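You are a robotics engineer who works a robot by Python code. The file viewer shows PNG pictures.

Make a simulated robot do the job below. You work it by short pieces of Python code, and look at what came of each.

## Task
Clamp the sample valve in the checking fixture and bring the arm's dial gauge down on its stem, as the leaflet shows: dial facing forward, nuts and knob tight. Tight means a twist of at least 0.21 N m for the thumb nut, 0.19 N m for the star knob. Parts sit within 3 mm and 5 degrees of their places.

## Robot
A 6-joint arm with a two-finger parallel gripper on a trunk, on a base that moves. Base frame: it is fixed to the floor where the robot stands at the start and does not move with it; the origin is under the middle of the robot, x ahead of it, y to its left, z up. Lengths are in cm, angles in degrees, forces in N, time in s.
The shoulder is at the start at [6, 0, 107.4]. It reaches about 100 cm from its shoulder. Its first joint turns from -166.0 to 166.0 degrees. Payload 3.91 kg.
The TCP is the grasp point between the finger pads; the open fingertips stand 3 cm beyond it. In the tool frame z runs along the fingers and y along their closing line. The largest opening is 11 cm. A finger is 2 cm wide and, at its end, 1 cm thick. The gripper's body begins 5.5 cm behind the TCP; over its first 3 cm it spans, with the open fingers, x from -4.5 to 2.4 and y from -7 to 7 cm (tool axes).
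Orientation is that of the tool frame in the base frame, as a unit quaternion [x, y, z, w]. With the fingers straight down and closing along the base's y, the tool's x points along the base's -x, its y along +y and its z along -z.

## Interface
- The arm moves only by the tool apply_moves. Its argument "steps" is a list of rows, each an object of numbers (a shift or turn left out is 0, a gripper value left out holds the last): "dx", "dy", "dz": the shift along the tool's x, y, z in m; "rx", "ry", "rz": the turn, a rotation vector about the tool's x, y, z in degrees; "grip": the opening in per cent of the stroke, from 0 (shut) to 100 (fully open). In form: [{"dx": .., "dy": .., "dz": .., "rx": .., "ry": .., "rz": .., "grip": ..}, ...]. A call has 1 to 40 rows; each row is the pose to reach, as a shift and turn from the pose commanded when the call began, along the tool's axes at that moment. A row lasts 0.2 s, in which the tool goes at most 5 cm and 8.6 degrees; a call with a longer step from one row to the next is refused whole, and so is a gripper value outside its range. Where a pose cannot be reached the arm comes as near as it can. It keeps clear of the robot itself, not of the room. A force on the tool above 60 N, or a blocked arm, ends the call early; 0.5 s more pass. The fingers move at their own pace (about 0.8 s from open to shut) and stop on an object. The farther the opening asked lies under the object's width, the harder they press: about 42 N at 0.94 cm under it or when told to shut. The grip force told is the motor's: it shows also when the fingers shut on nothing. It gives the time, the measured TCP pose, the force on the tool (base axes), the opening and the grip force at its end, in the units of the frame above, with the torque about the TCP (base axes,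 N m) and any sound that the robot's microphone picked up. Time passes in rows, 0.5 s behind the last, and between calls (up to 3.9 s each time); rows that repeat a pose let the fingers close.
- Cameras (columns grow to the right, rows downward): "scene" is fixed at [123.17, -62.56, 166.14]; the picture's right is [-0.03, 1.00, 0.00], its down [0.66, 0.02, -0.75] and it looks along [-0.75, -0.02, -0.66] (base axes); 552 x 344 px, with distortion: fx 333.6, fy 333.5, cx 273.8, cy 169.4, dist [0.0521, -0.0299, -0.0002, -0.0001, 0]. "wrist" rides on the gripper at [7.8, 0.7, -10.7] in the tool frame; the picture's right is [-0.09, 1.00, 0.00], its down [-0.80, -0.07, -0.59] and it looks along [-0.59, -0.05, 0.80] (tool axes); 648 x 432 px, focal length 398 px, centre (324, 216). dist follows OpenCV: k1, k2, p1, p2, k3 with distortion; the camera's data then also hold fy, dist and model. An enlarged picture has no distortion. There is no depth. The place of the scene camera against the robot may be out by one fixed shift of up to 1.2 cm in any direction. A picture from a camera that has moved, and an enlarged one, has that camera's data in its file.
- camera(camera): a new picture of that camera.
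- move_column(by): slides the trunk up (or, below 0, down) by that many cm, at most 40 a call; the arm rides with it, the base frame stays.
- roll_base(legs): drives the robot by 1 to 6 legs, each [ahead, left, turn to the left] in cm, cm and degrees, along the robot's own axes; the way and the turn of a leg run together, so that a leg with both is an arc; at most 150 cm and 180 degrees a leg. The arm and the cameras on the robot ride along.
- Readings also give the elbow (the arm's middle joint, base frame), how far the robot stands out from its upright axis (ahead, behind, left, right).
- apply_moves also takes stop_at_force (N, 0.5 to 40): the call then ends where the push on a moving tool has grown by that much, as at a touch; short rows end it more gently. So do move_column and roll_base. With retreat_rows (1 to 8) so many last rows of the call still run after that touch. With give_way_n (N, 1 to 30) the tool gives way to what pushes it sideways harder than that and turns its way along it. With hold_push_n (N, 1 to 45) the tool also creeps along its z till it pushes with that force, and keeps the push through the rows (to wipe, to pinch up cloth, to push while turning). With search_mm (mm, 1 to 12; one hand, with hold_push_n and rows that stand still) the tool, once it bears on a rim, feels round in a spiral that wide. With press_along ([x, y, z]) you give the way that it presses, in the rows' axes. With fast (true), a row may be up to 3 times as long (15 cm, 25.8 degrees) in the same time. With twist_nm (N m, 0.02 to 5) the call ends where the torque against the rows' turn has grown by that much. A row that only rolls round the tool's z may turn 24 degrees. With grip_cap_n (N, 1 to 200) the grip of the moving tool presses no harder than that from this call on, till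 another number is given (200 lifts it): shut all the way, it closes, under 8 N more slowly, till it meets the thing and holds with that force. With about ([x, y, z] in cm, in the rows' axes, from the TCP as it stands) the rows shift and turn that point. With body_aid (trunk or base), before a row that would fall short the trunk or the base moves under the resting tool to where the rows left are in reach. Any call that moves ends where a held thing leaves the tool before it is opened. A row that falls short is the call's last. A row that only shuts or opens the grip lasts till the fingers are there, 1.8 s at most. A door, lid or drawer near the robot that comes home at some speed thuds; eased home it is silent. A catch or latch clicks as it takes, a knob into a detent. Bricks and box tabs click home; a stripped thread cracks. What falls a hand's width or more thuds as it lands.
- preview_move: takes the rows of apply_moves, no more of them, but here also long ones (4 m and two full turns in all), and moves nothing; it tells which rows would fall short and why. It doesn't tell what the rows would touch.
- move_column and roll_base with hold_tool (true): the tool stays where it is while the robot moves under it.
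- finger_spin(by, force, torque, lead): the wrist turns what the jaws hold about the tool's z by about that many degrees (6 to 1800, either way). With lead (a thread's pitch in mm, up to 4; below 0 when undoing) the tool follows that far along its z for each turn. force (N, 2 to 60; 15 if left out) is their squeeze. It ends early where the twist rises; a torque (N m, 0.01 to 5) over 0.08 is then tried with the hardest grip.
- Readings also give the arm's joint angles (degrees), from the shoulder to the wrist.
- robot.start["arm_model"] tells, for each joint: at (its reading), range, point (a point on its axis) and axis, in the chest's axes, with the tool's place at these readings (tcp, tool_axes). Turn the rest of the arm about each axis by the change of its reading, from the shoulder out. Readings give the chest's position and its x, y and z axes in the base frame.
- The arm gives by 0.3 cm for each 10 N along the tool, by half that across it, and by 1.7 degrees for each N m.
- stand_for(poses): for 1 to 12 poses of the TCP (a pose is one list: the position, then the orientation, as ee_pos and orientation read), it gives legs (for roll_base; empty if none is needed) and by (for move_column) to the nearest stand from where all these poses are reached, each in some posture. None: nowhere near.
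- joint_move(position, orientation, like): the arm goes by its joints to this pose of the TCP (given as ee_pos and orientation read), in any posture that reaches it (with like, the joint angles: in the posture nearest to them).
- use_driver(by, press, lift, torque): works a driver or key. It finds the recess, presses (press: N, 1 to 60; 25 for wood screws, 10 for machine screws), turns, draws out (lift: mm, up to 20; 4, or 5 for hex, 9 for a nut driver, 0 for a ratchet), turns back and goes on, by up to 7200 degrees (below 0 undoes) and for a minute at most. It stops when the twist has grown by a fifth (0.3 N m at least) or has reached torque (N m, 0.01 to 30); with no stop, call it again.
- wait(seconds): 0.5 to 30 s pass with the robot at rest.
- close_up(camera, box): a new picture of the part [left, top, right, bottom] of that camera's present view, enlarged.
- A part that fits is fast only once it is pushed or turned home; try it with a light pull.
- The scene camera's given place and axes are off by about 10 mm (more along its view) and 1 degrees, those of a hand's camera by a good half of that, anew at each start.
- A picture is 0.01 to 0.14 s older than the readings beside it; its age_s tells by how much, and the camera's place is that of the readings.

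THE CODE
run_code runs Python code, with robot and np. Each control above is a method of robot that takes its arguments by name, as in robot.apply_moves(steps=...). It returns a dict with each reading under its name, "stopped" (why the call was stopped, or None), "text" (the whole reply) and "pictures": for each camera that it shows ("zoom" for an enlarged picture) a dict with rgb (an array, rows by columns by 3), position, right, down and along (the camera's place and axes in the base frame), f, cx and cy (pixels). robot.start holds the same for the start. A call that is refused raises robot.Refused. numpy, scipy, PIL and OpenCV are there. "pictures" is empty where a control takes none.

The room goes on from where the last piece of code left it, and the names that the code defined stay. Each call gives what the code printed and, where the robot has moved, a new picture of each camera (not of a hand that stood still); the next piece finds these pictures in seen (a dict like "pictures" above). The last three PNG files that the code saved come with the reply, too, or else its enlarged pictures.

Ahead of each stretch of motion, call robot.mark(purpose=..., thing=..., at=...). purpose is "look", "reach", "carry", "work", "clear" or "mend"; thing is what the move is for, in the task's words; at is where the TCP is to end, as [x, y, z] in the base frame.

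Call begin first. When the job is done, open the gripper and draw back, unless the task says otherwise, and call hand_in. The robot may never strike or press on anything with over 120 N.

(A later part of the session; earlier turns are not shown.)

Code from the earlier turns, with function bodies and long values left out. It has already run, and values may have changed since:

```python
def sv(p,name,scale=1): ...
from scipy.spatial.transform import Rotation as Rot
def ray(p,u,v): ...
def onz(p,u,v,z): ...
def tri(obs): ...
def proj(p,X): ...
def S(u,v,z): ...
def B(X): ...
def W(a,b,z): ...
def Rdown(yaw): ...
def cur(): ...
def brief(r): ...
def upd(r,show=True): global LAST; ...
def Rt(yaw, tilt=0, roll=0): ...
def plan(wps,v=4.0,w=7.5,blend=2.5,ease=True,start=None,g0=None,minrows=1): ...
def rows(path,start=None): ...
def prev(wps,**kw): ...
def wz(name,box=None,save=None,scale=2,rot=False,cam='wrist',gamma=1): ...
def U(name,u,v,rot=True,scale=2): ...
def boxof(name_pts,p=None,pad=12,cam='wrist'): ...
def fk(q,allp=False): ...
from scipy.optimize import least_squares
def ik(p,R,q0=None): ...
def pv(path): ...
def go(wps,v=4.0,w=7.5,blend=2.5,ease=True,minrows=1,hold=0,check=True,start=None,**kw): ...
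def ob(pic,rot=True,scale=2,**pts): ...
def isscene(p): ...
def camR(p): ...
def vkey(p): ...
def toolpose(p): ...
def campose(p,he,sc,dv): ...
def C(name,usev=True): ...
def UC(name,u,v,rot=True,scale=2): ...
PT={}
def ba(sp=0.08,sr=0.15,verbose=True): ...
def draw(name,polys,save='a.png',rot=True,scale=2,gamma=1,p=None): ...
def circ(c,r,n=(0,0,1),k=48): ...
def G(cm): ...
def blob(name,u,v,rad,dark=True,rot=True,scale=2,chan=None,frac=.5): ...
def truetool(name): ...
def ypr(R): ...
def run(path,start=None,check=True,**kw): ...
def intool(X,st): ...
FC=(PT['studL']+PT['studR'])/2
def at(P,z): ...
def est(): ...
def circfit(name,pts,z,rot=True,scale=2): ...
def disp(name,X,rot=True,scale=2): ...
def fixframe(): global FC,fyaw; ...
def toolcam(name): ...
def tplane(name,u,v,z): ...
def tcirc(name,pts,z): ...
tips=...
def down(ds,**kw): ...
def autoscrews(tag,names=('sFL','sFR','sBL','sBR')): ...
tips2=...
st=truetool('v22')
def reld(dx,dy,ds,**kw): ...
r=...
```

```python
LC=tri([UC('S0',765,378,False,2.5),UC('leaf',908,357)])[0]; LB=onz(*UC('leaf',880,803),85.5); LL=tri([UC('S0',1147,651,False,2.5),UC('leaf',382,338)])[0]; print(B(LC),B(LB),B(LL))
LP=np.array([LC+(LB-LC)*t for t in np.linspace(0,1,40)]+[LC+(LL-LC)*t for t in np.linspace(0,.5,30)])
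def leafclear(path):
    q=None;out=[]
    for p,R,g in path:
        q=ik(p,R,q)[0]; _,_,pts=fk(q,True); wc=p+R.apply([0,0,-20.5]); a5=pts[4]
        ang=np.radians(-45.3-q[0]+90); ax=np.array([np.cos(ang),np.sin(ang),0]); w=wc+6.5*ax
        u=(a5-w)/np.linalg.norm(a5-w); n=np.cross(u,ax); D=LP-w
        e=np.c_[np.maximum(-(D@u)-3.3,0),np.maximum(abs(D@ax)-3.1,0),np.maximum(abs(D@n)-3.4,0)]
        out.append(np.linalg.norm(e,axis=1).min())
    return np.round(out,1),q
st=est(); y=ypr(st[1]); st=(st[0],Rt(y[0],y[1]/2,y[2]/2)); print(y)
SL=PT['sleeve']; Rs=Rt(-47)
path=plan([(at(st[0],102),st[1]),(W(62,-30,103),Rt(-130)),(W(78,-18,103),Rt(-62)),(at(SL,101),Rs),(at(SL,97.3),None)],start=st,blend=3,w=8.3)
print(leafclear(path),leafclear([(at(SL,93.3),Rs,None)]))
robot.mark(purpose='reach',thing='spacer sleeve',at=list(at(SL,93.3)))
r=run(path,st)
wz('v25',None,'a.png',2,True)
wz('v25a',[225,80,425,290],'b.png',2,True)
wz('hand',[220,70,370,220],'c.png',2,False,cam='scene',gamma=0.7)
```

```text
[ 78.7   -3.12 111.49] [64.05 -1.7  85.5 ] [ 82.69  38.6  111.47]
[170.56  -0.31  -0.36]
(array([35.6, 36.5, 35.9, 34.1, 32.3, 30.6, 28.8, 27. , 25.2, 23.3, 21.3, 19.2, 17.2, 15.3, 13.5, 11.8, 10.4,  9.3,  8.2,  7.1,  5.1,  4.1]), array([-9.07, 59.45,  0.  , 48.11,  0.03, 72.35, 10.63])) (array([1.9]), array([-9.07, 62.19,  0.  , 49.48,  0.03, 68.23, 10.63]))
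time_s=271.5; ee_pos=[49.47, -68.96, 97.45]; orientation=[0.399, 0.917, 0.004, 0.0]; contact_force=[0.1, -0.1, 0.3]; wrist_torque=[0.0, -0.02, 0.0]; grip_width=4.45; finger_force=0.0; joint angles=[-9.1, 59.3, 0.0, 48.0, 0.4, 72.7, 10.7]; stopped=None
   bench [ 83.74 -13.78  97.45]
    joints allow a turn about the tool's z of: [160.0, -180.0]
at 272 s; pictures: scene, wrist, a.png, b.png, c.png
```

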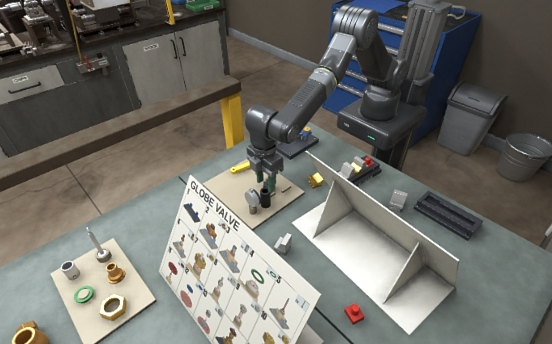

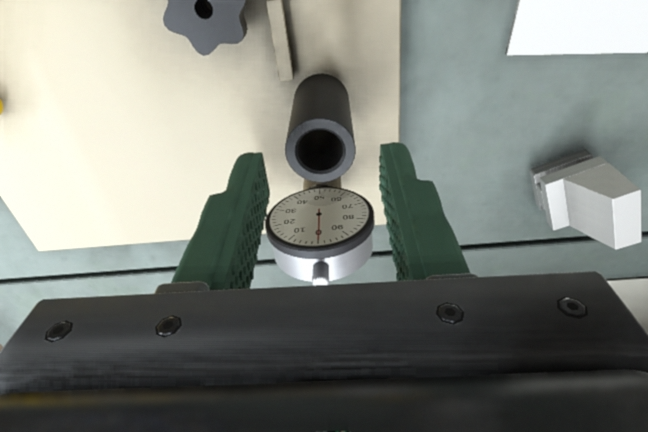

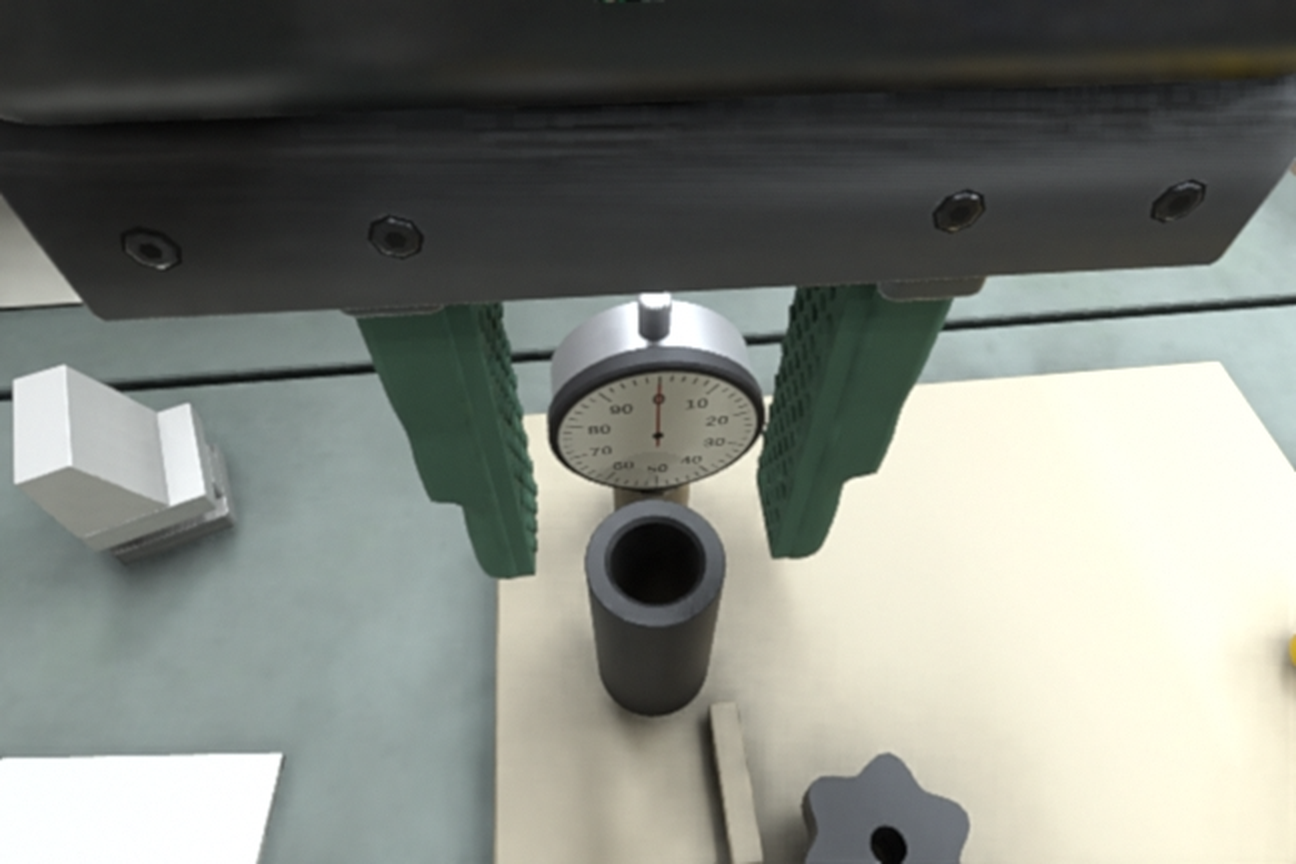

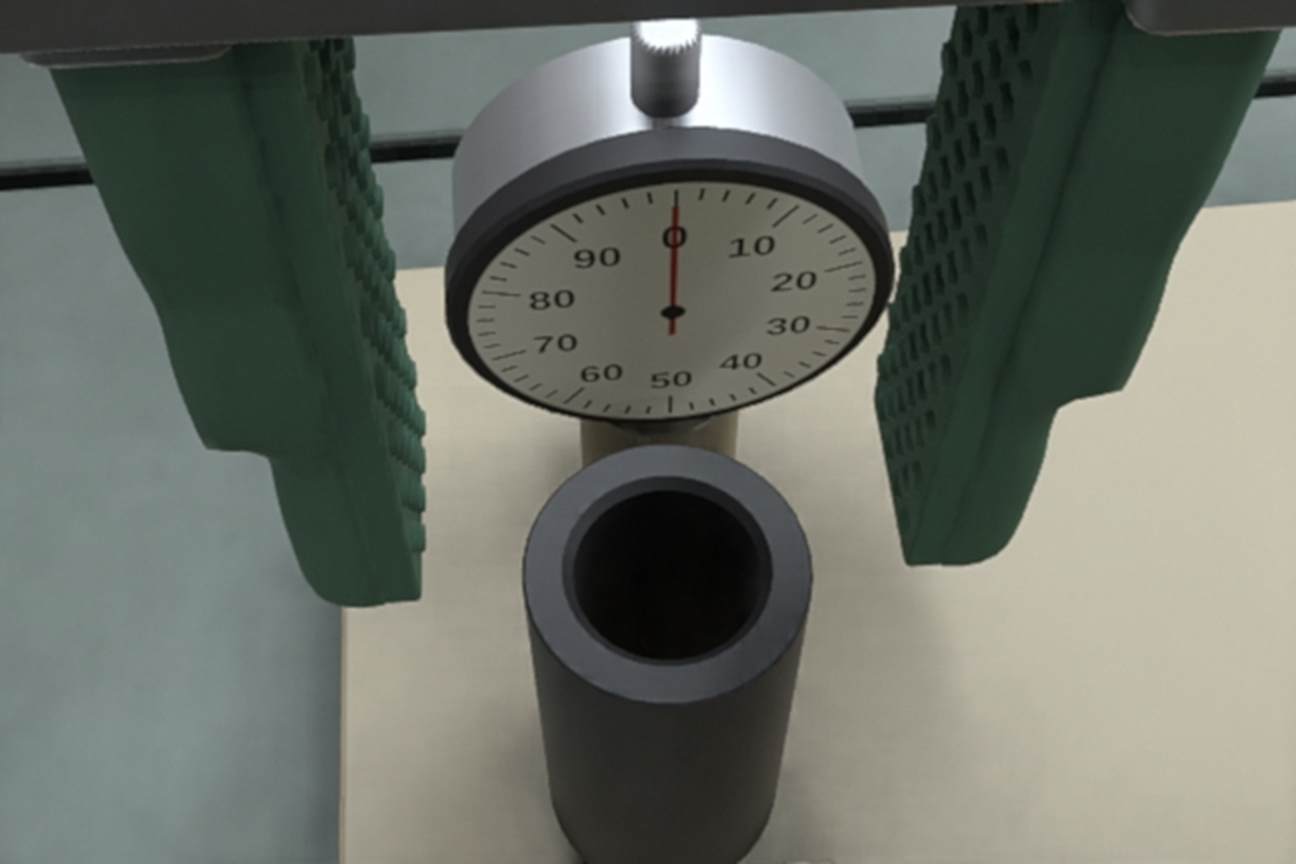

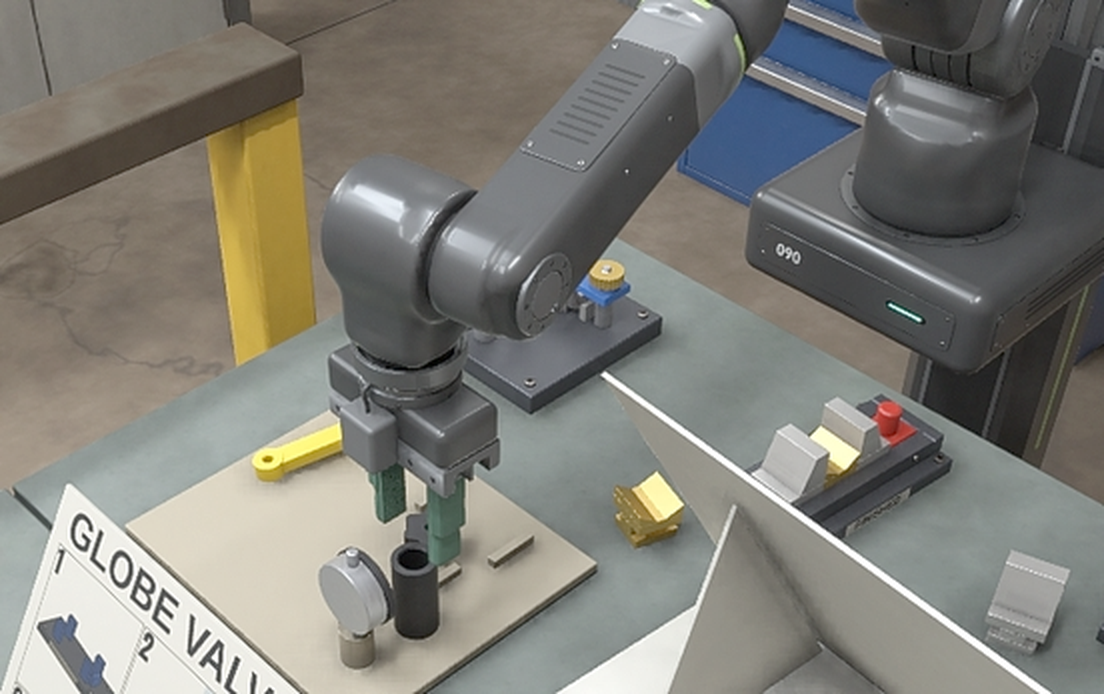

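```python
wz('v25g',[250,175,400,290],'a.png',2,True); wz('v25k',[150,0,258,72],'b.png',2,True)
slp=[(523,575),(667,443),(812,575),(668,703),(563,483),(773,483),(770,667),(566,667)]
c=circfit('v25a',slp,PT['sleeve'][2]); print(B(c[0]),c[1],c[2])
ob('v25a',sleeve=disp('v25a',c[0]),dial=(672,312)); ob('v25',knob=(888,845)); ob('tA2',dial=(568,394),gtop=(584,129))
ba(verbose=False); st=truetool('v25'); print(B(st[0]),ypr(st[1]),[ (n,B(PT[n])) for n in ('sleeve','dial','gtop','knob')])
c=circfit('v25a',slp,PT['sleeve'][2]); print(B(c[0]),c[1])
c=circfit('v25a',[(573,577),(667,490),(762,577),(668,660)],PT['sleeve'][2]-.1); print('bore',B(c[0]),c[1])
print('bottom near edge',B(onz(*UC('v25',653,715),86.1)))
```

```text
[ 83.96 -14.08  92.46] 1.567696539419088 [ 0.   -0.01 -0.   -0.01 -0.    0.01  0.    0.01]
[ 83.74 -13.88  97.41] [-46.97  -0.27   0.31] [('sleeve', array([ 83.83, -14.02,  92.47])), ('dial', array([ 87.34, -14.49,  92.3 ])), ('gtop', array([ 88.61, -14.55,  95.92])), ('knob', array([ 78.16, -18.74,  88.25]))]
[ 83.84 -14.02  92.47] 1.5649131977451483
bore [ 83.83 -14.02  92.37] 1.02394681170163
bottom near edge [ 82.31 -13.85  86.1 ]
at 272 s; pictures: a.png, b.png
```

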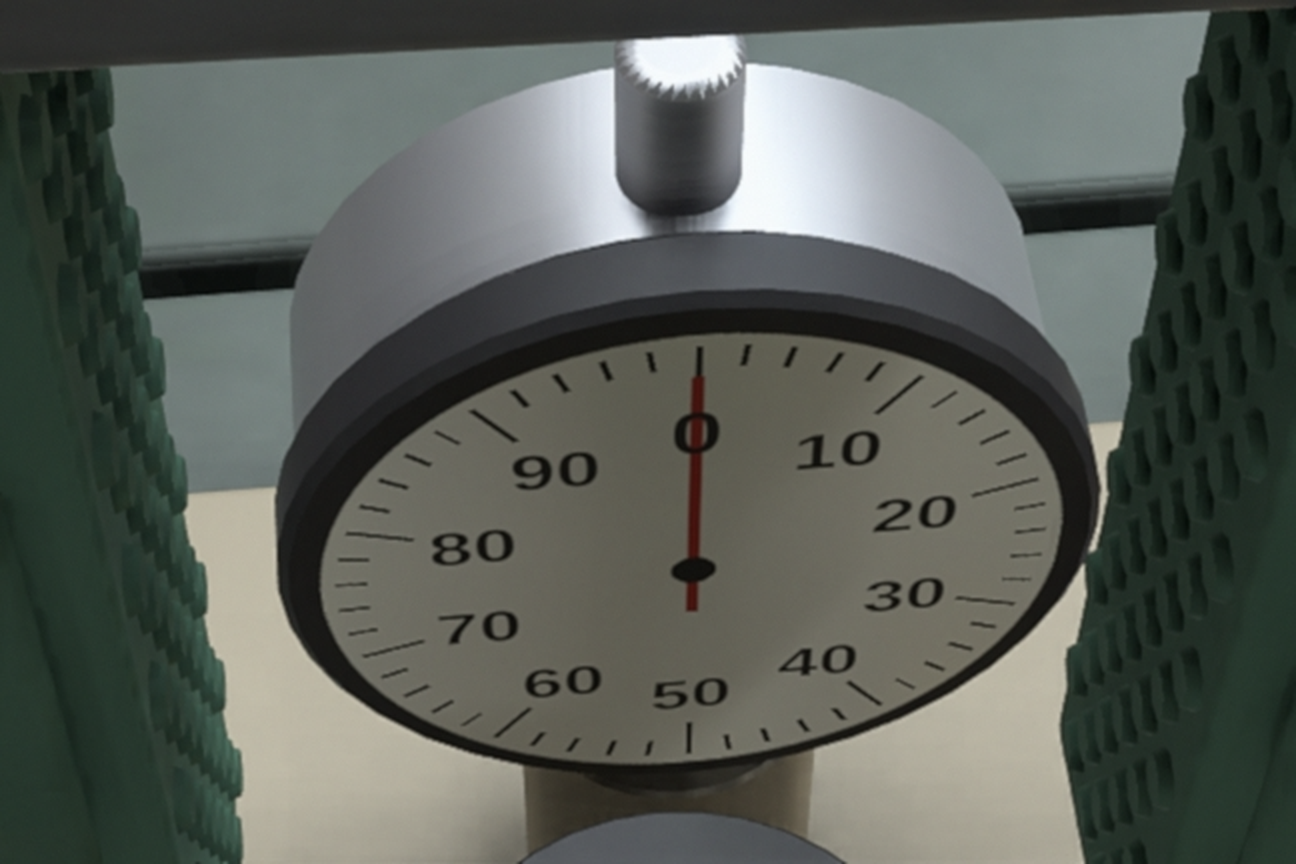

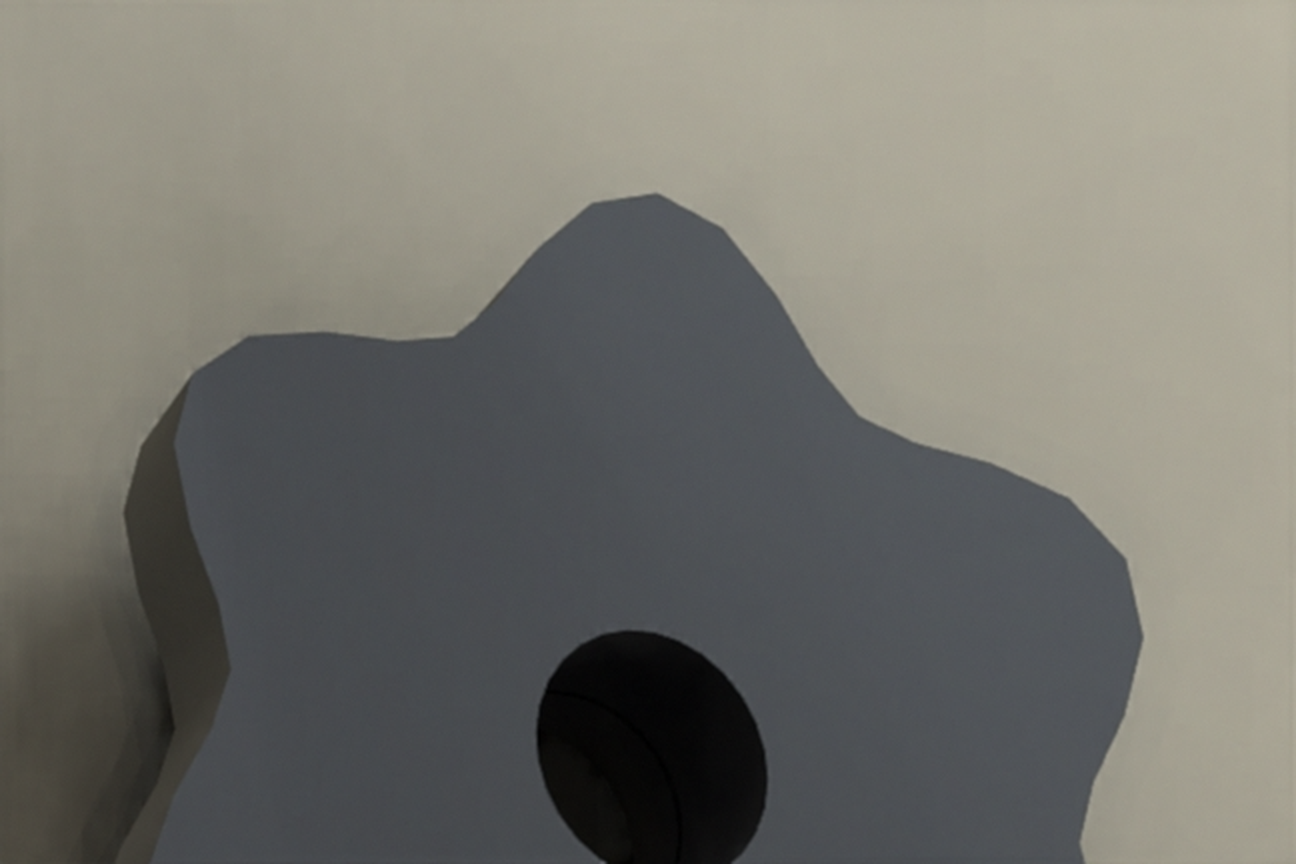

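```python
SL=c[0].copy(); SL=PT['sleeve']
y=ypr(st[1]); st=(st[0],Rt(y[0],y[1]*.7,y[2]*.7))
Pg=at(SL,93.35); Rg=Rt(-47)
path=plan([(Pg+[0,0,2.5],Rg),(Pg,Rg)],v=2.0,start=st)+[(Pg,Rg,0)]
robot.mark(purpose='reach',thing='spacer sleeve',at=list(Pg))
r=run(path,st)
wz('v26',None,'a.png',2,True)
wz('v26a',[215,95,425,255],'b.png',2,True)
```

```text
time_s=273.6; ee_pos=[49.49, -69.24, 93.4]; orientation=[0.4, 0.917, -0.001, 0.001]; contact_force=[0.1, 0.4, 0.4]; wrist_torque=[0.03, 0.0, -0.01]; grip_width=3.04; finger_force=41.3; joint angles=[-9.0, 62.3, 0.0, 49.0, 0.0, 68.5, 10.8]; stopped=None
   bench [ 83.95 -13.97  93.4 ]
    joints allow a turn about the tool's z of: [160.0, -180.0]
at 274 s; pictures: scene, wrist, a.png, b.png
```

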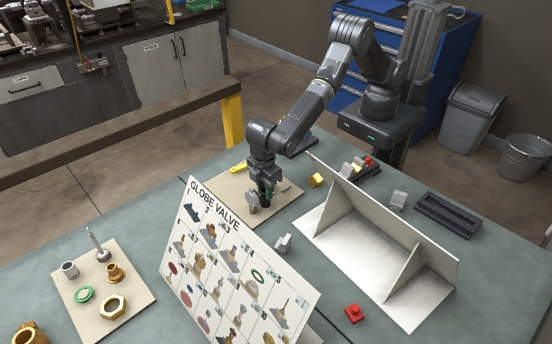

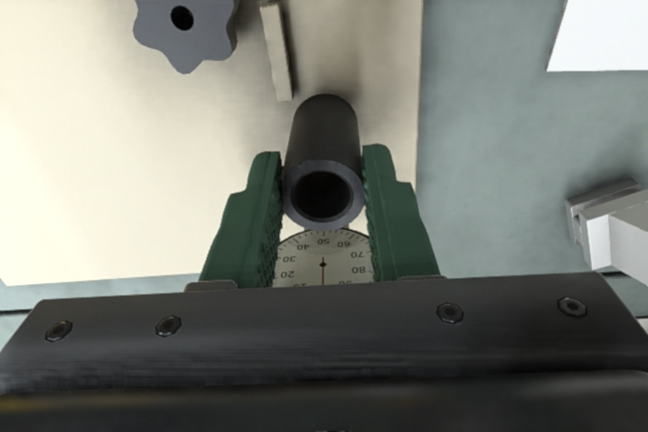

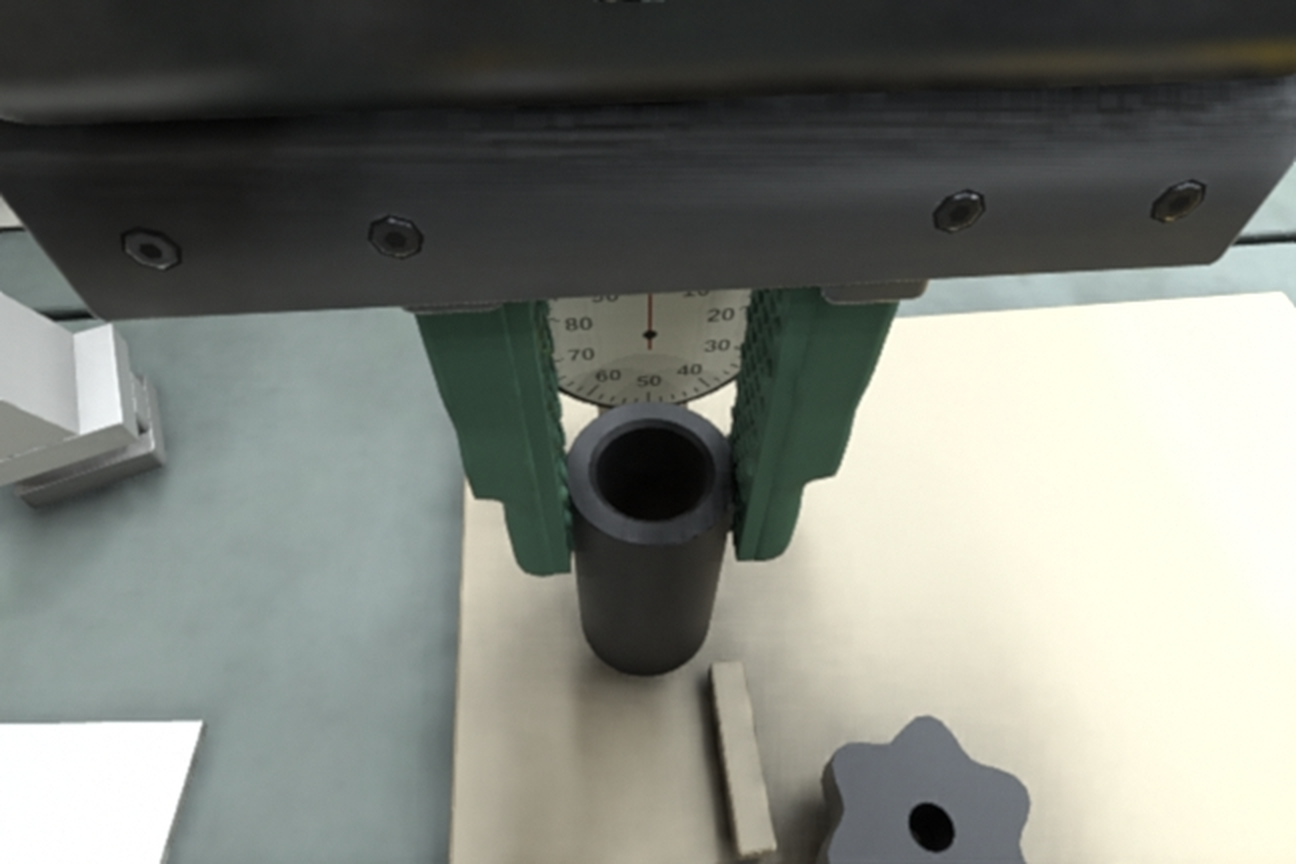

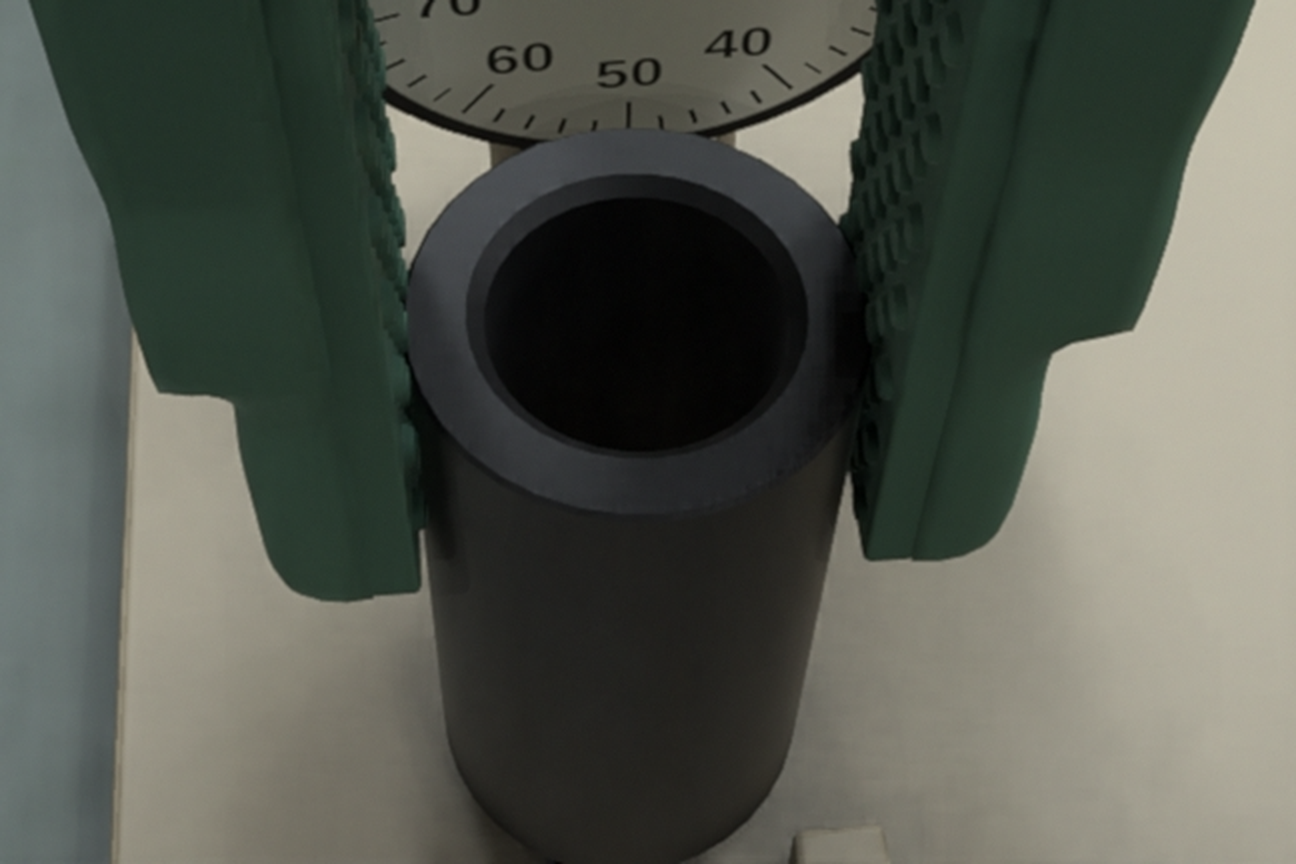

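```python
ob('v26',knob=(932,827),dial=(650,334)); ba(verbose=False); st=truetool('v26'); print(B(st[0]),ypr(st[1]))
zt=st[0][2]-PT['sleeve'][2]; zb=st[0][2]-86.08
top=tcirc('v26a',[(466,315),(635,173),(808,315),(640,457)],zt); print(top[:2])
def cylfit(name,pts,z,rad):
    X=np.array([tplane(name,u,v,z) for u,v in pts]); s=least_squares(lambda c:np.hypot(*(X[:,:2]-c).T)-rad,[0,0]); return np.r_[s.x,z],s.fun
bot=cylfit('v26',[(587,640),(600,660),(620,671),(645,675),(670,671),(692,657),(705,638)],zb,1.565); print(bot)
SB=(top[0]+bot[0])/2; SB[2]=zb
Rp=Rt(-46); Pp=PT['post']-Rp.apply(SB); print(B(Pp))
st0=(Pg,Rg)
robot.mark(purpose='carry',thing='spacer sleeve',at=list(at(Pp,94.3)))
path=plan([(at(Pg,98),Rg),(W(72,-23,107),Rp),(at(Pp,107),None),(at(Pp,103.9),None)],start=st0,blend=3)
print(leafclear(path)[0])
r=run(path,st0)
wz('v27',None,'a.png',2,True)
wz('v27a',[215,55,425,255],'b.png',2,True)
wz('fx',[235,80,345,163],'c.png',2,False,cam='scene')
```

```text
[ 83.98 -14.11  93.44] [-47.01   0.03  -0.12]
(array([ 0.06, -0.01,  0.96]), np.float64(1.1443665992117293))
(array([0.09, 0.06, 7.36]), array([-0.01,  0.03, -0.  , -0.02, -0.  ,  0.01,  0.01]))
[ 58.28 -33.48 104.96]
[ 2.6  5.   6.8  8.9 11.7 14.7 17.5 20.1 22.9 25.9 28.8 28.9 28.6]
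time_s=277.0; ee_pos=[17.57, -65.01, 103.9]; orientation=[0.391, 0.92, 0.0, 0.001]; contact_force=[0.9, 0.6, -0.7]; wrist_torque=[-0.01, -0.02, 0.02]; grip_width=3.04; finger_force=42.3; joint angles=[11.7, 28.9, 0.0, 92.5, 0.1, 58.3, -11.1]; stopped=None
   bench [ 58.39 -33.55 103.9 ]
    joints allow a turn about the tool's z of: [180.0, -160.0]
at 277 s; pictures: scene, wrist, a.png, b.png, c.png
```

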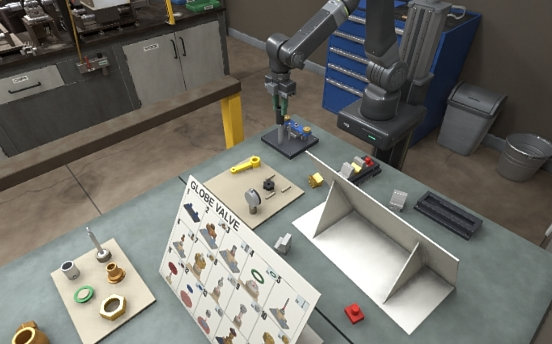

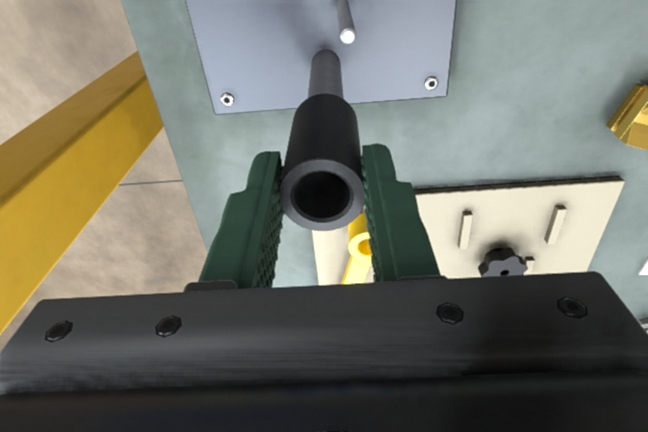

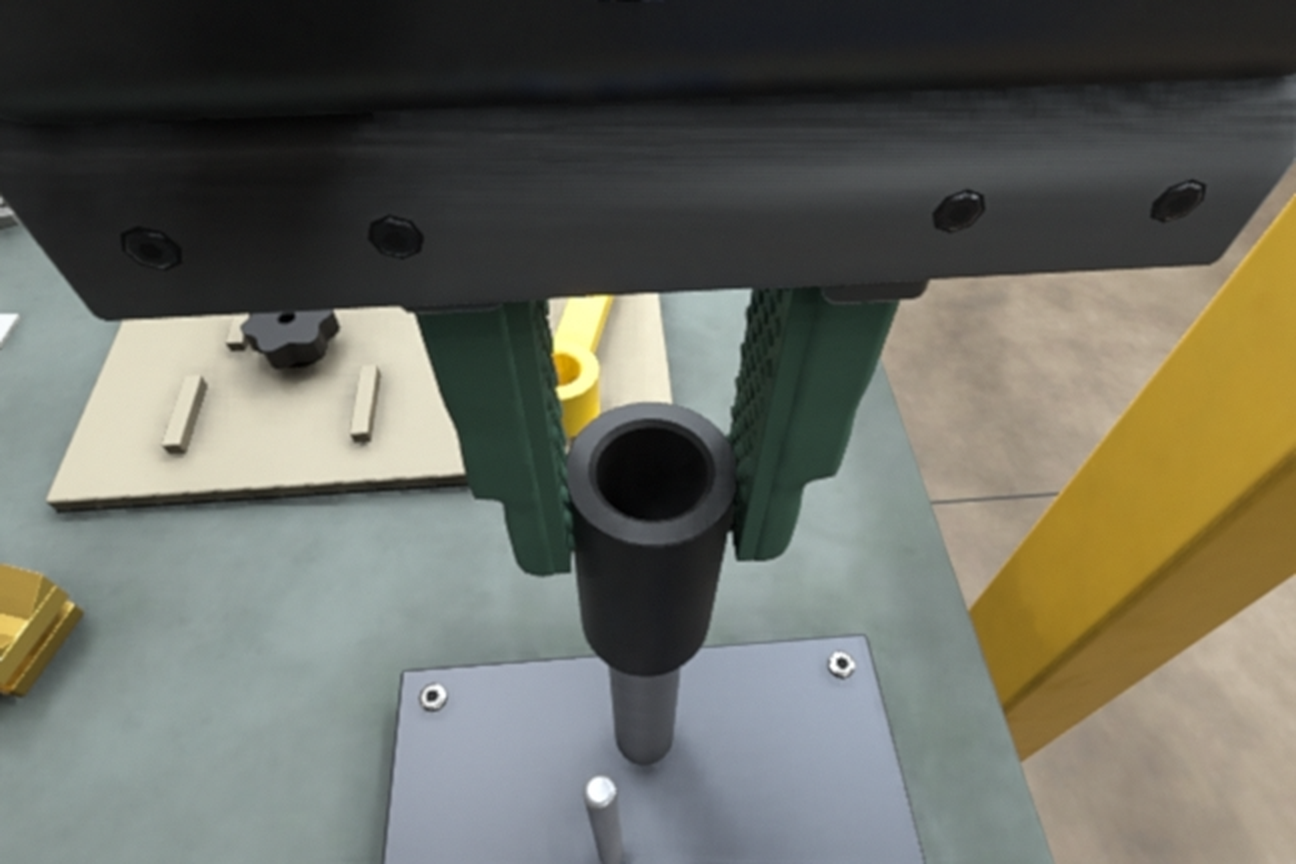

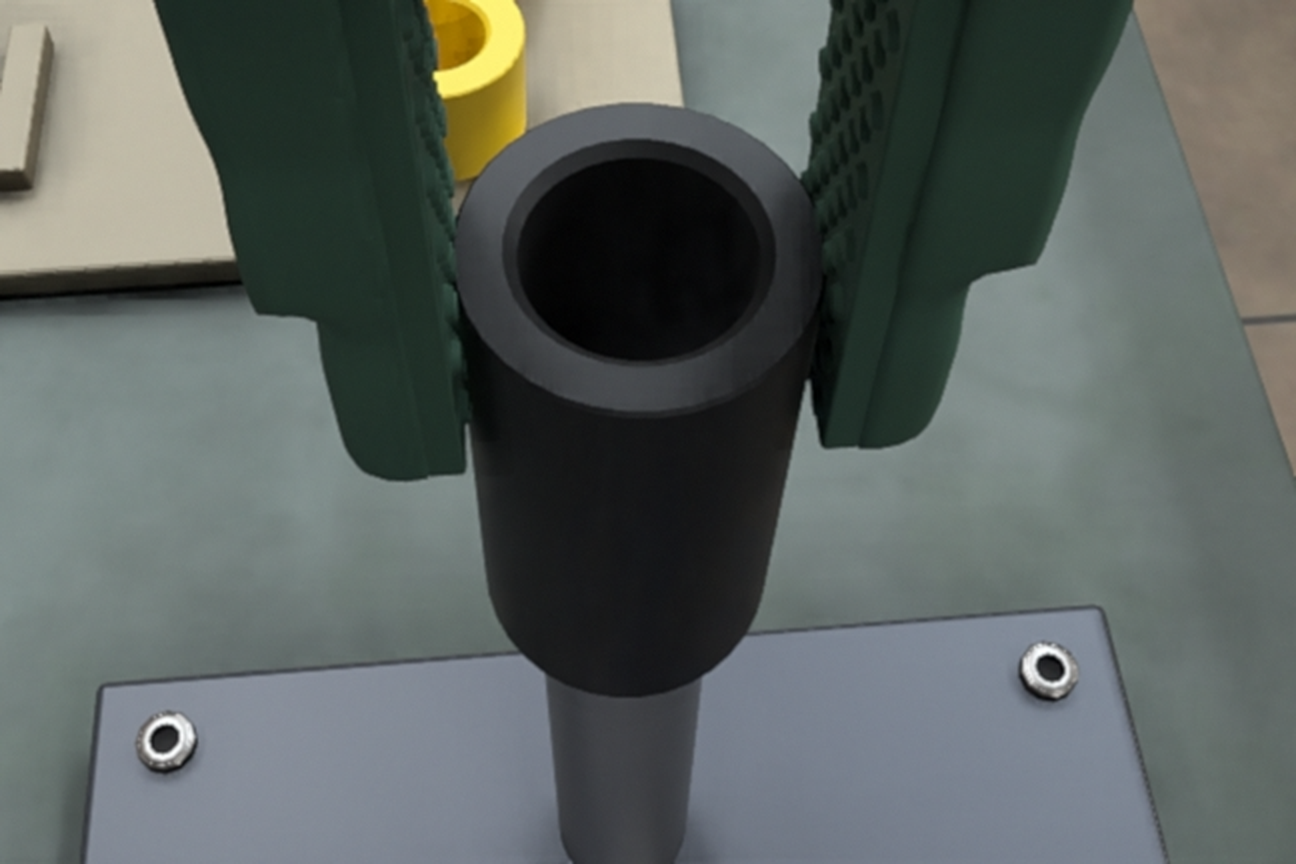

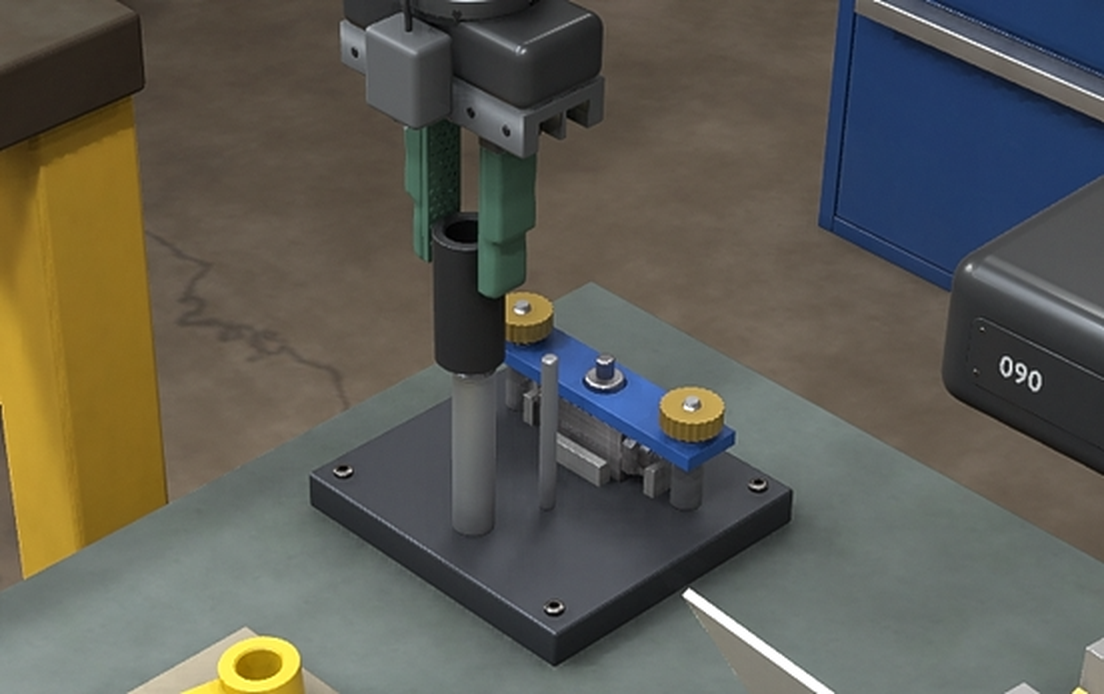

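```python
ob('v27a',sBL=(164,739),sBR=(1050,668)); ob('v27',pin=(601,789),knob=(287,318))
ba(verbose=False); st=truetool('v27'); print(B(st[0]),ypr(st[1]))
bot=cylfit('v27a',[(492,605),(507,636),(545,675),(590,692),(632,697),(675,691),(720,665),(750,630)],zb,1.565); print(bot)
top=tcirc('v27a',[(503,250),(638,138),(776,250),(642,365)],zt); print(top[:2])
print('post shoulder in tool',intool(at(PT['post'],96.0),st),'post foot',intool(at(PT['post'],86.95),st))
```

```text
[ 58.43 -33.55 103.82] [-46.04   0.34   0.05]
(array([0.1 , 0.07, 7.36]), array([ 0.02,  0.01,  0.01, -0.02, -0.02,  0.01,  0.01,  0.02]))
(array([ 0.06, -0.02,  0.96]), np.float64(1.144117507639518))
post shoulder in tool [0.27 0.08 7.82] post foot [ 0.32  0.08 16.87]
at 277 s; pictures: none, as the robot has not moved
```

```python
ds=[0.1,0.35,0.6,0.85,1.15]+list(np.arange(1.6,9.1,0.5))+[9.0,9.25,9.45,9.6,9.75,9.9]
steps=[dict(dx=(0.17+0.05*d/9.5)/100,dy=0.04/100,dz=float(d)/100) for d in ds]
robot.mark(purpose='carry',thing='spacer sleeve',at=list(at(Pp,94.3)))
r=upd(robot.apply_moves(steps=steps,stop_at_force=9))
wz('v28',None,'a.png',2,True)
wz('fx',[235,80,345,163],'c.png',2,False,cam='scene')
```

```text
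time_s=282.9; ee_pos=[17.58, -64.82, 94.25]; orientation=[0.393, 0.92, 0.0, 0.002]; contact_force=[-0.2, -0.2, 1.6]; wrist_torque=[-0.04, 0.02, -0.01]; grip_width=3.04; finger_force=42.1; joint angles=[11.6, 38.4, 0.0, 97.3, 0.0, 44.1, -10.9]; stopped=stopped in row 26: the force on the tool changed by as much as was asked; the commanded pose now lies on the row's line, as far along as the tool got
   bench [ 58.27 -33.4   94.25]
    joints allow a turn about the tool's z of: [180.0, -160.0] | stopped in row 26: the force on the tool changed by as much as was asked; the commanded pose now lies on the row's line, as far along as the tool got
at 283 s; pictures: scene, wrist, a.png, c.png
```

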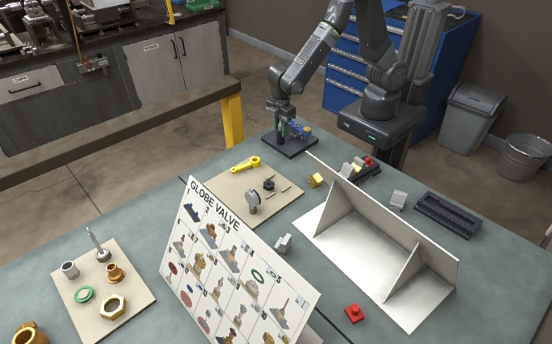

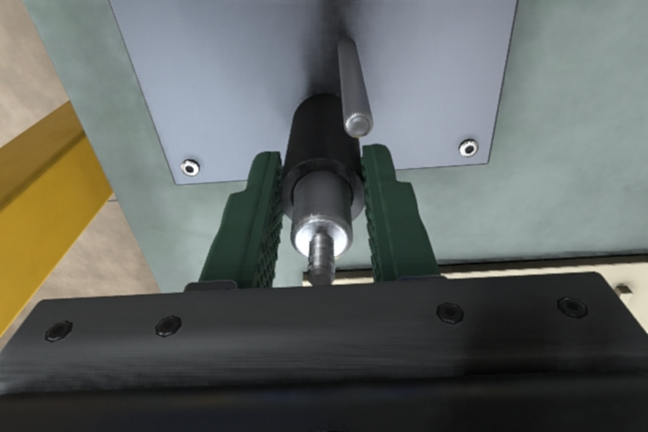

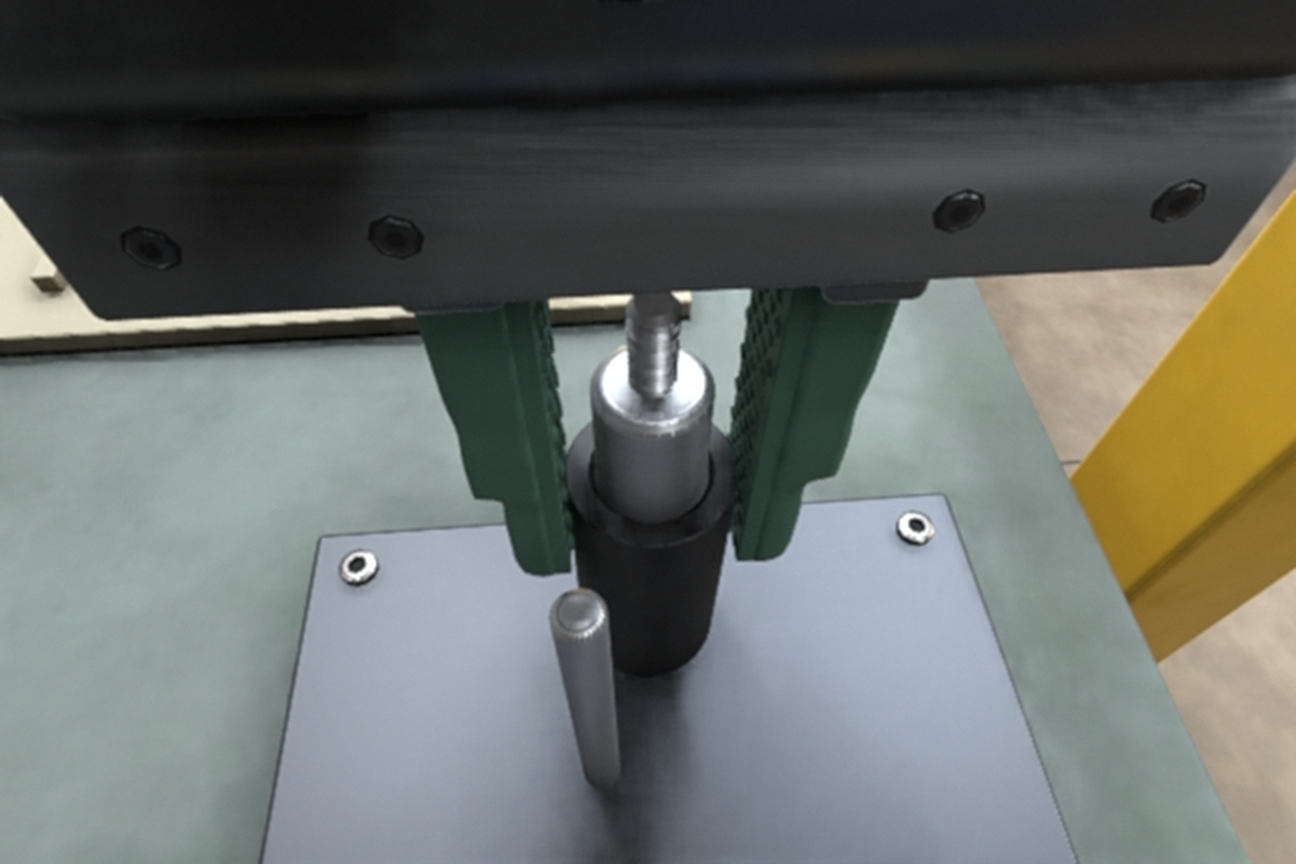

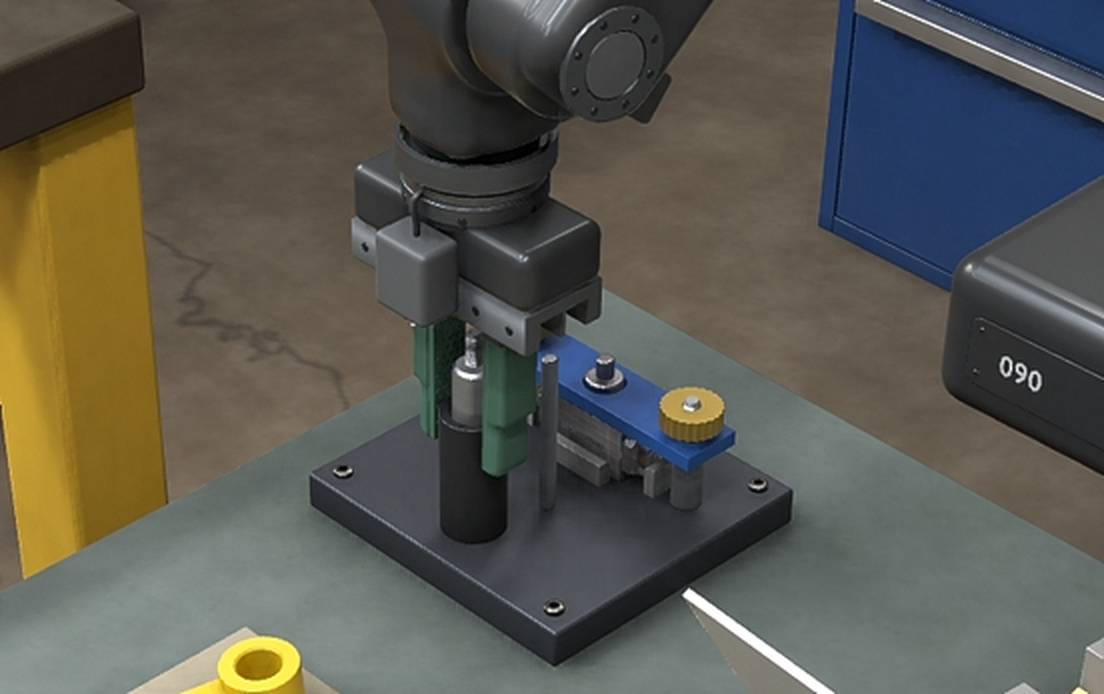

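```python
a=tri([UC('v1z',1013,445),UC('v4b',1085,238),UC('v8b',968,767),UC('v9',350,751)]); b=tri([UC('v8b',338,624),UC('v13',748,804),UC('v14',772,748),UC('Ztray',459,176,False)])
print(B(a[0]),a[1],B(b[0]),b[1]); d=a[0]-b[0]; print('slope',np.degrees(np.arctan2(d[2],np.hypot(*d[:2]))),'heading',np.degrees(np.arctan2(d[1],d[0])))
d=PT['armS']-PT['armB']; print(B(PT['armB']),B(PT['armS']),np.degrees(np.arctan2(d[1],d[0])),np.linalg.norm(d[:2]),np.linalg.norm((PT['post']-FC)[:2]))
def axisv(yaw,t): return Rot.from_euler('z',yaw,degrees=True).apply([np.sin(np.radians(t)),0,np.cos(np.radians(t))])
ay=np.degrees(np.arctan2(d[1],d[0]))
for nm,f in (('v1z','a.png'),('v8b','b.png'),('Ztray','c.png')):
    pl=[]
    for t,col in ((0,(255,0,0)),(4,(0,0,255))):
        n=axisv(ay,t); pl+=[(circ(PT['armB'],1.78,n),col),(circ(PT['armB']-n*2.6,1.78,n),col)]
    draw(nm,pl,f,rot=nm!='Ztray')
```

```text
[ 80.92 -32.39  87.49] [0.025518997621441088, 0.021795476700995523, 0.014928203952745937, 0.03878506345192737] [ 75.25 -30.75  87.96] [0.07890562510514133, 0.10848662966217368, 0.15532927227046336, 0.23049899243556943]
slope -4.552557099241903 heading -61.146539831938036
[ 73.38 -31.13  88.78] [ 81.51 -33.51  87.45] -61.348013886453536 8.477489016106171 8.51053828318129
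at 283 s; pictures: a.png, b.png, c.png
```

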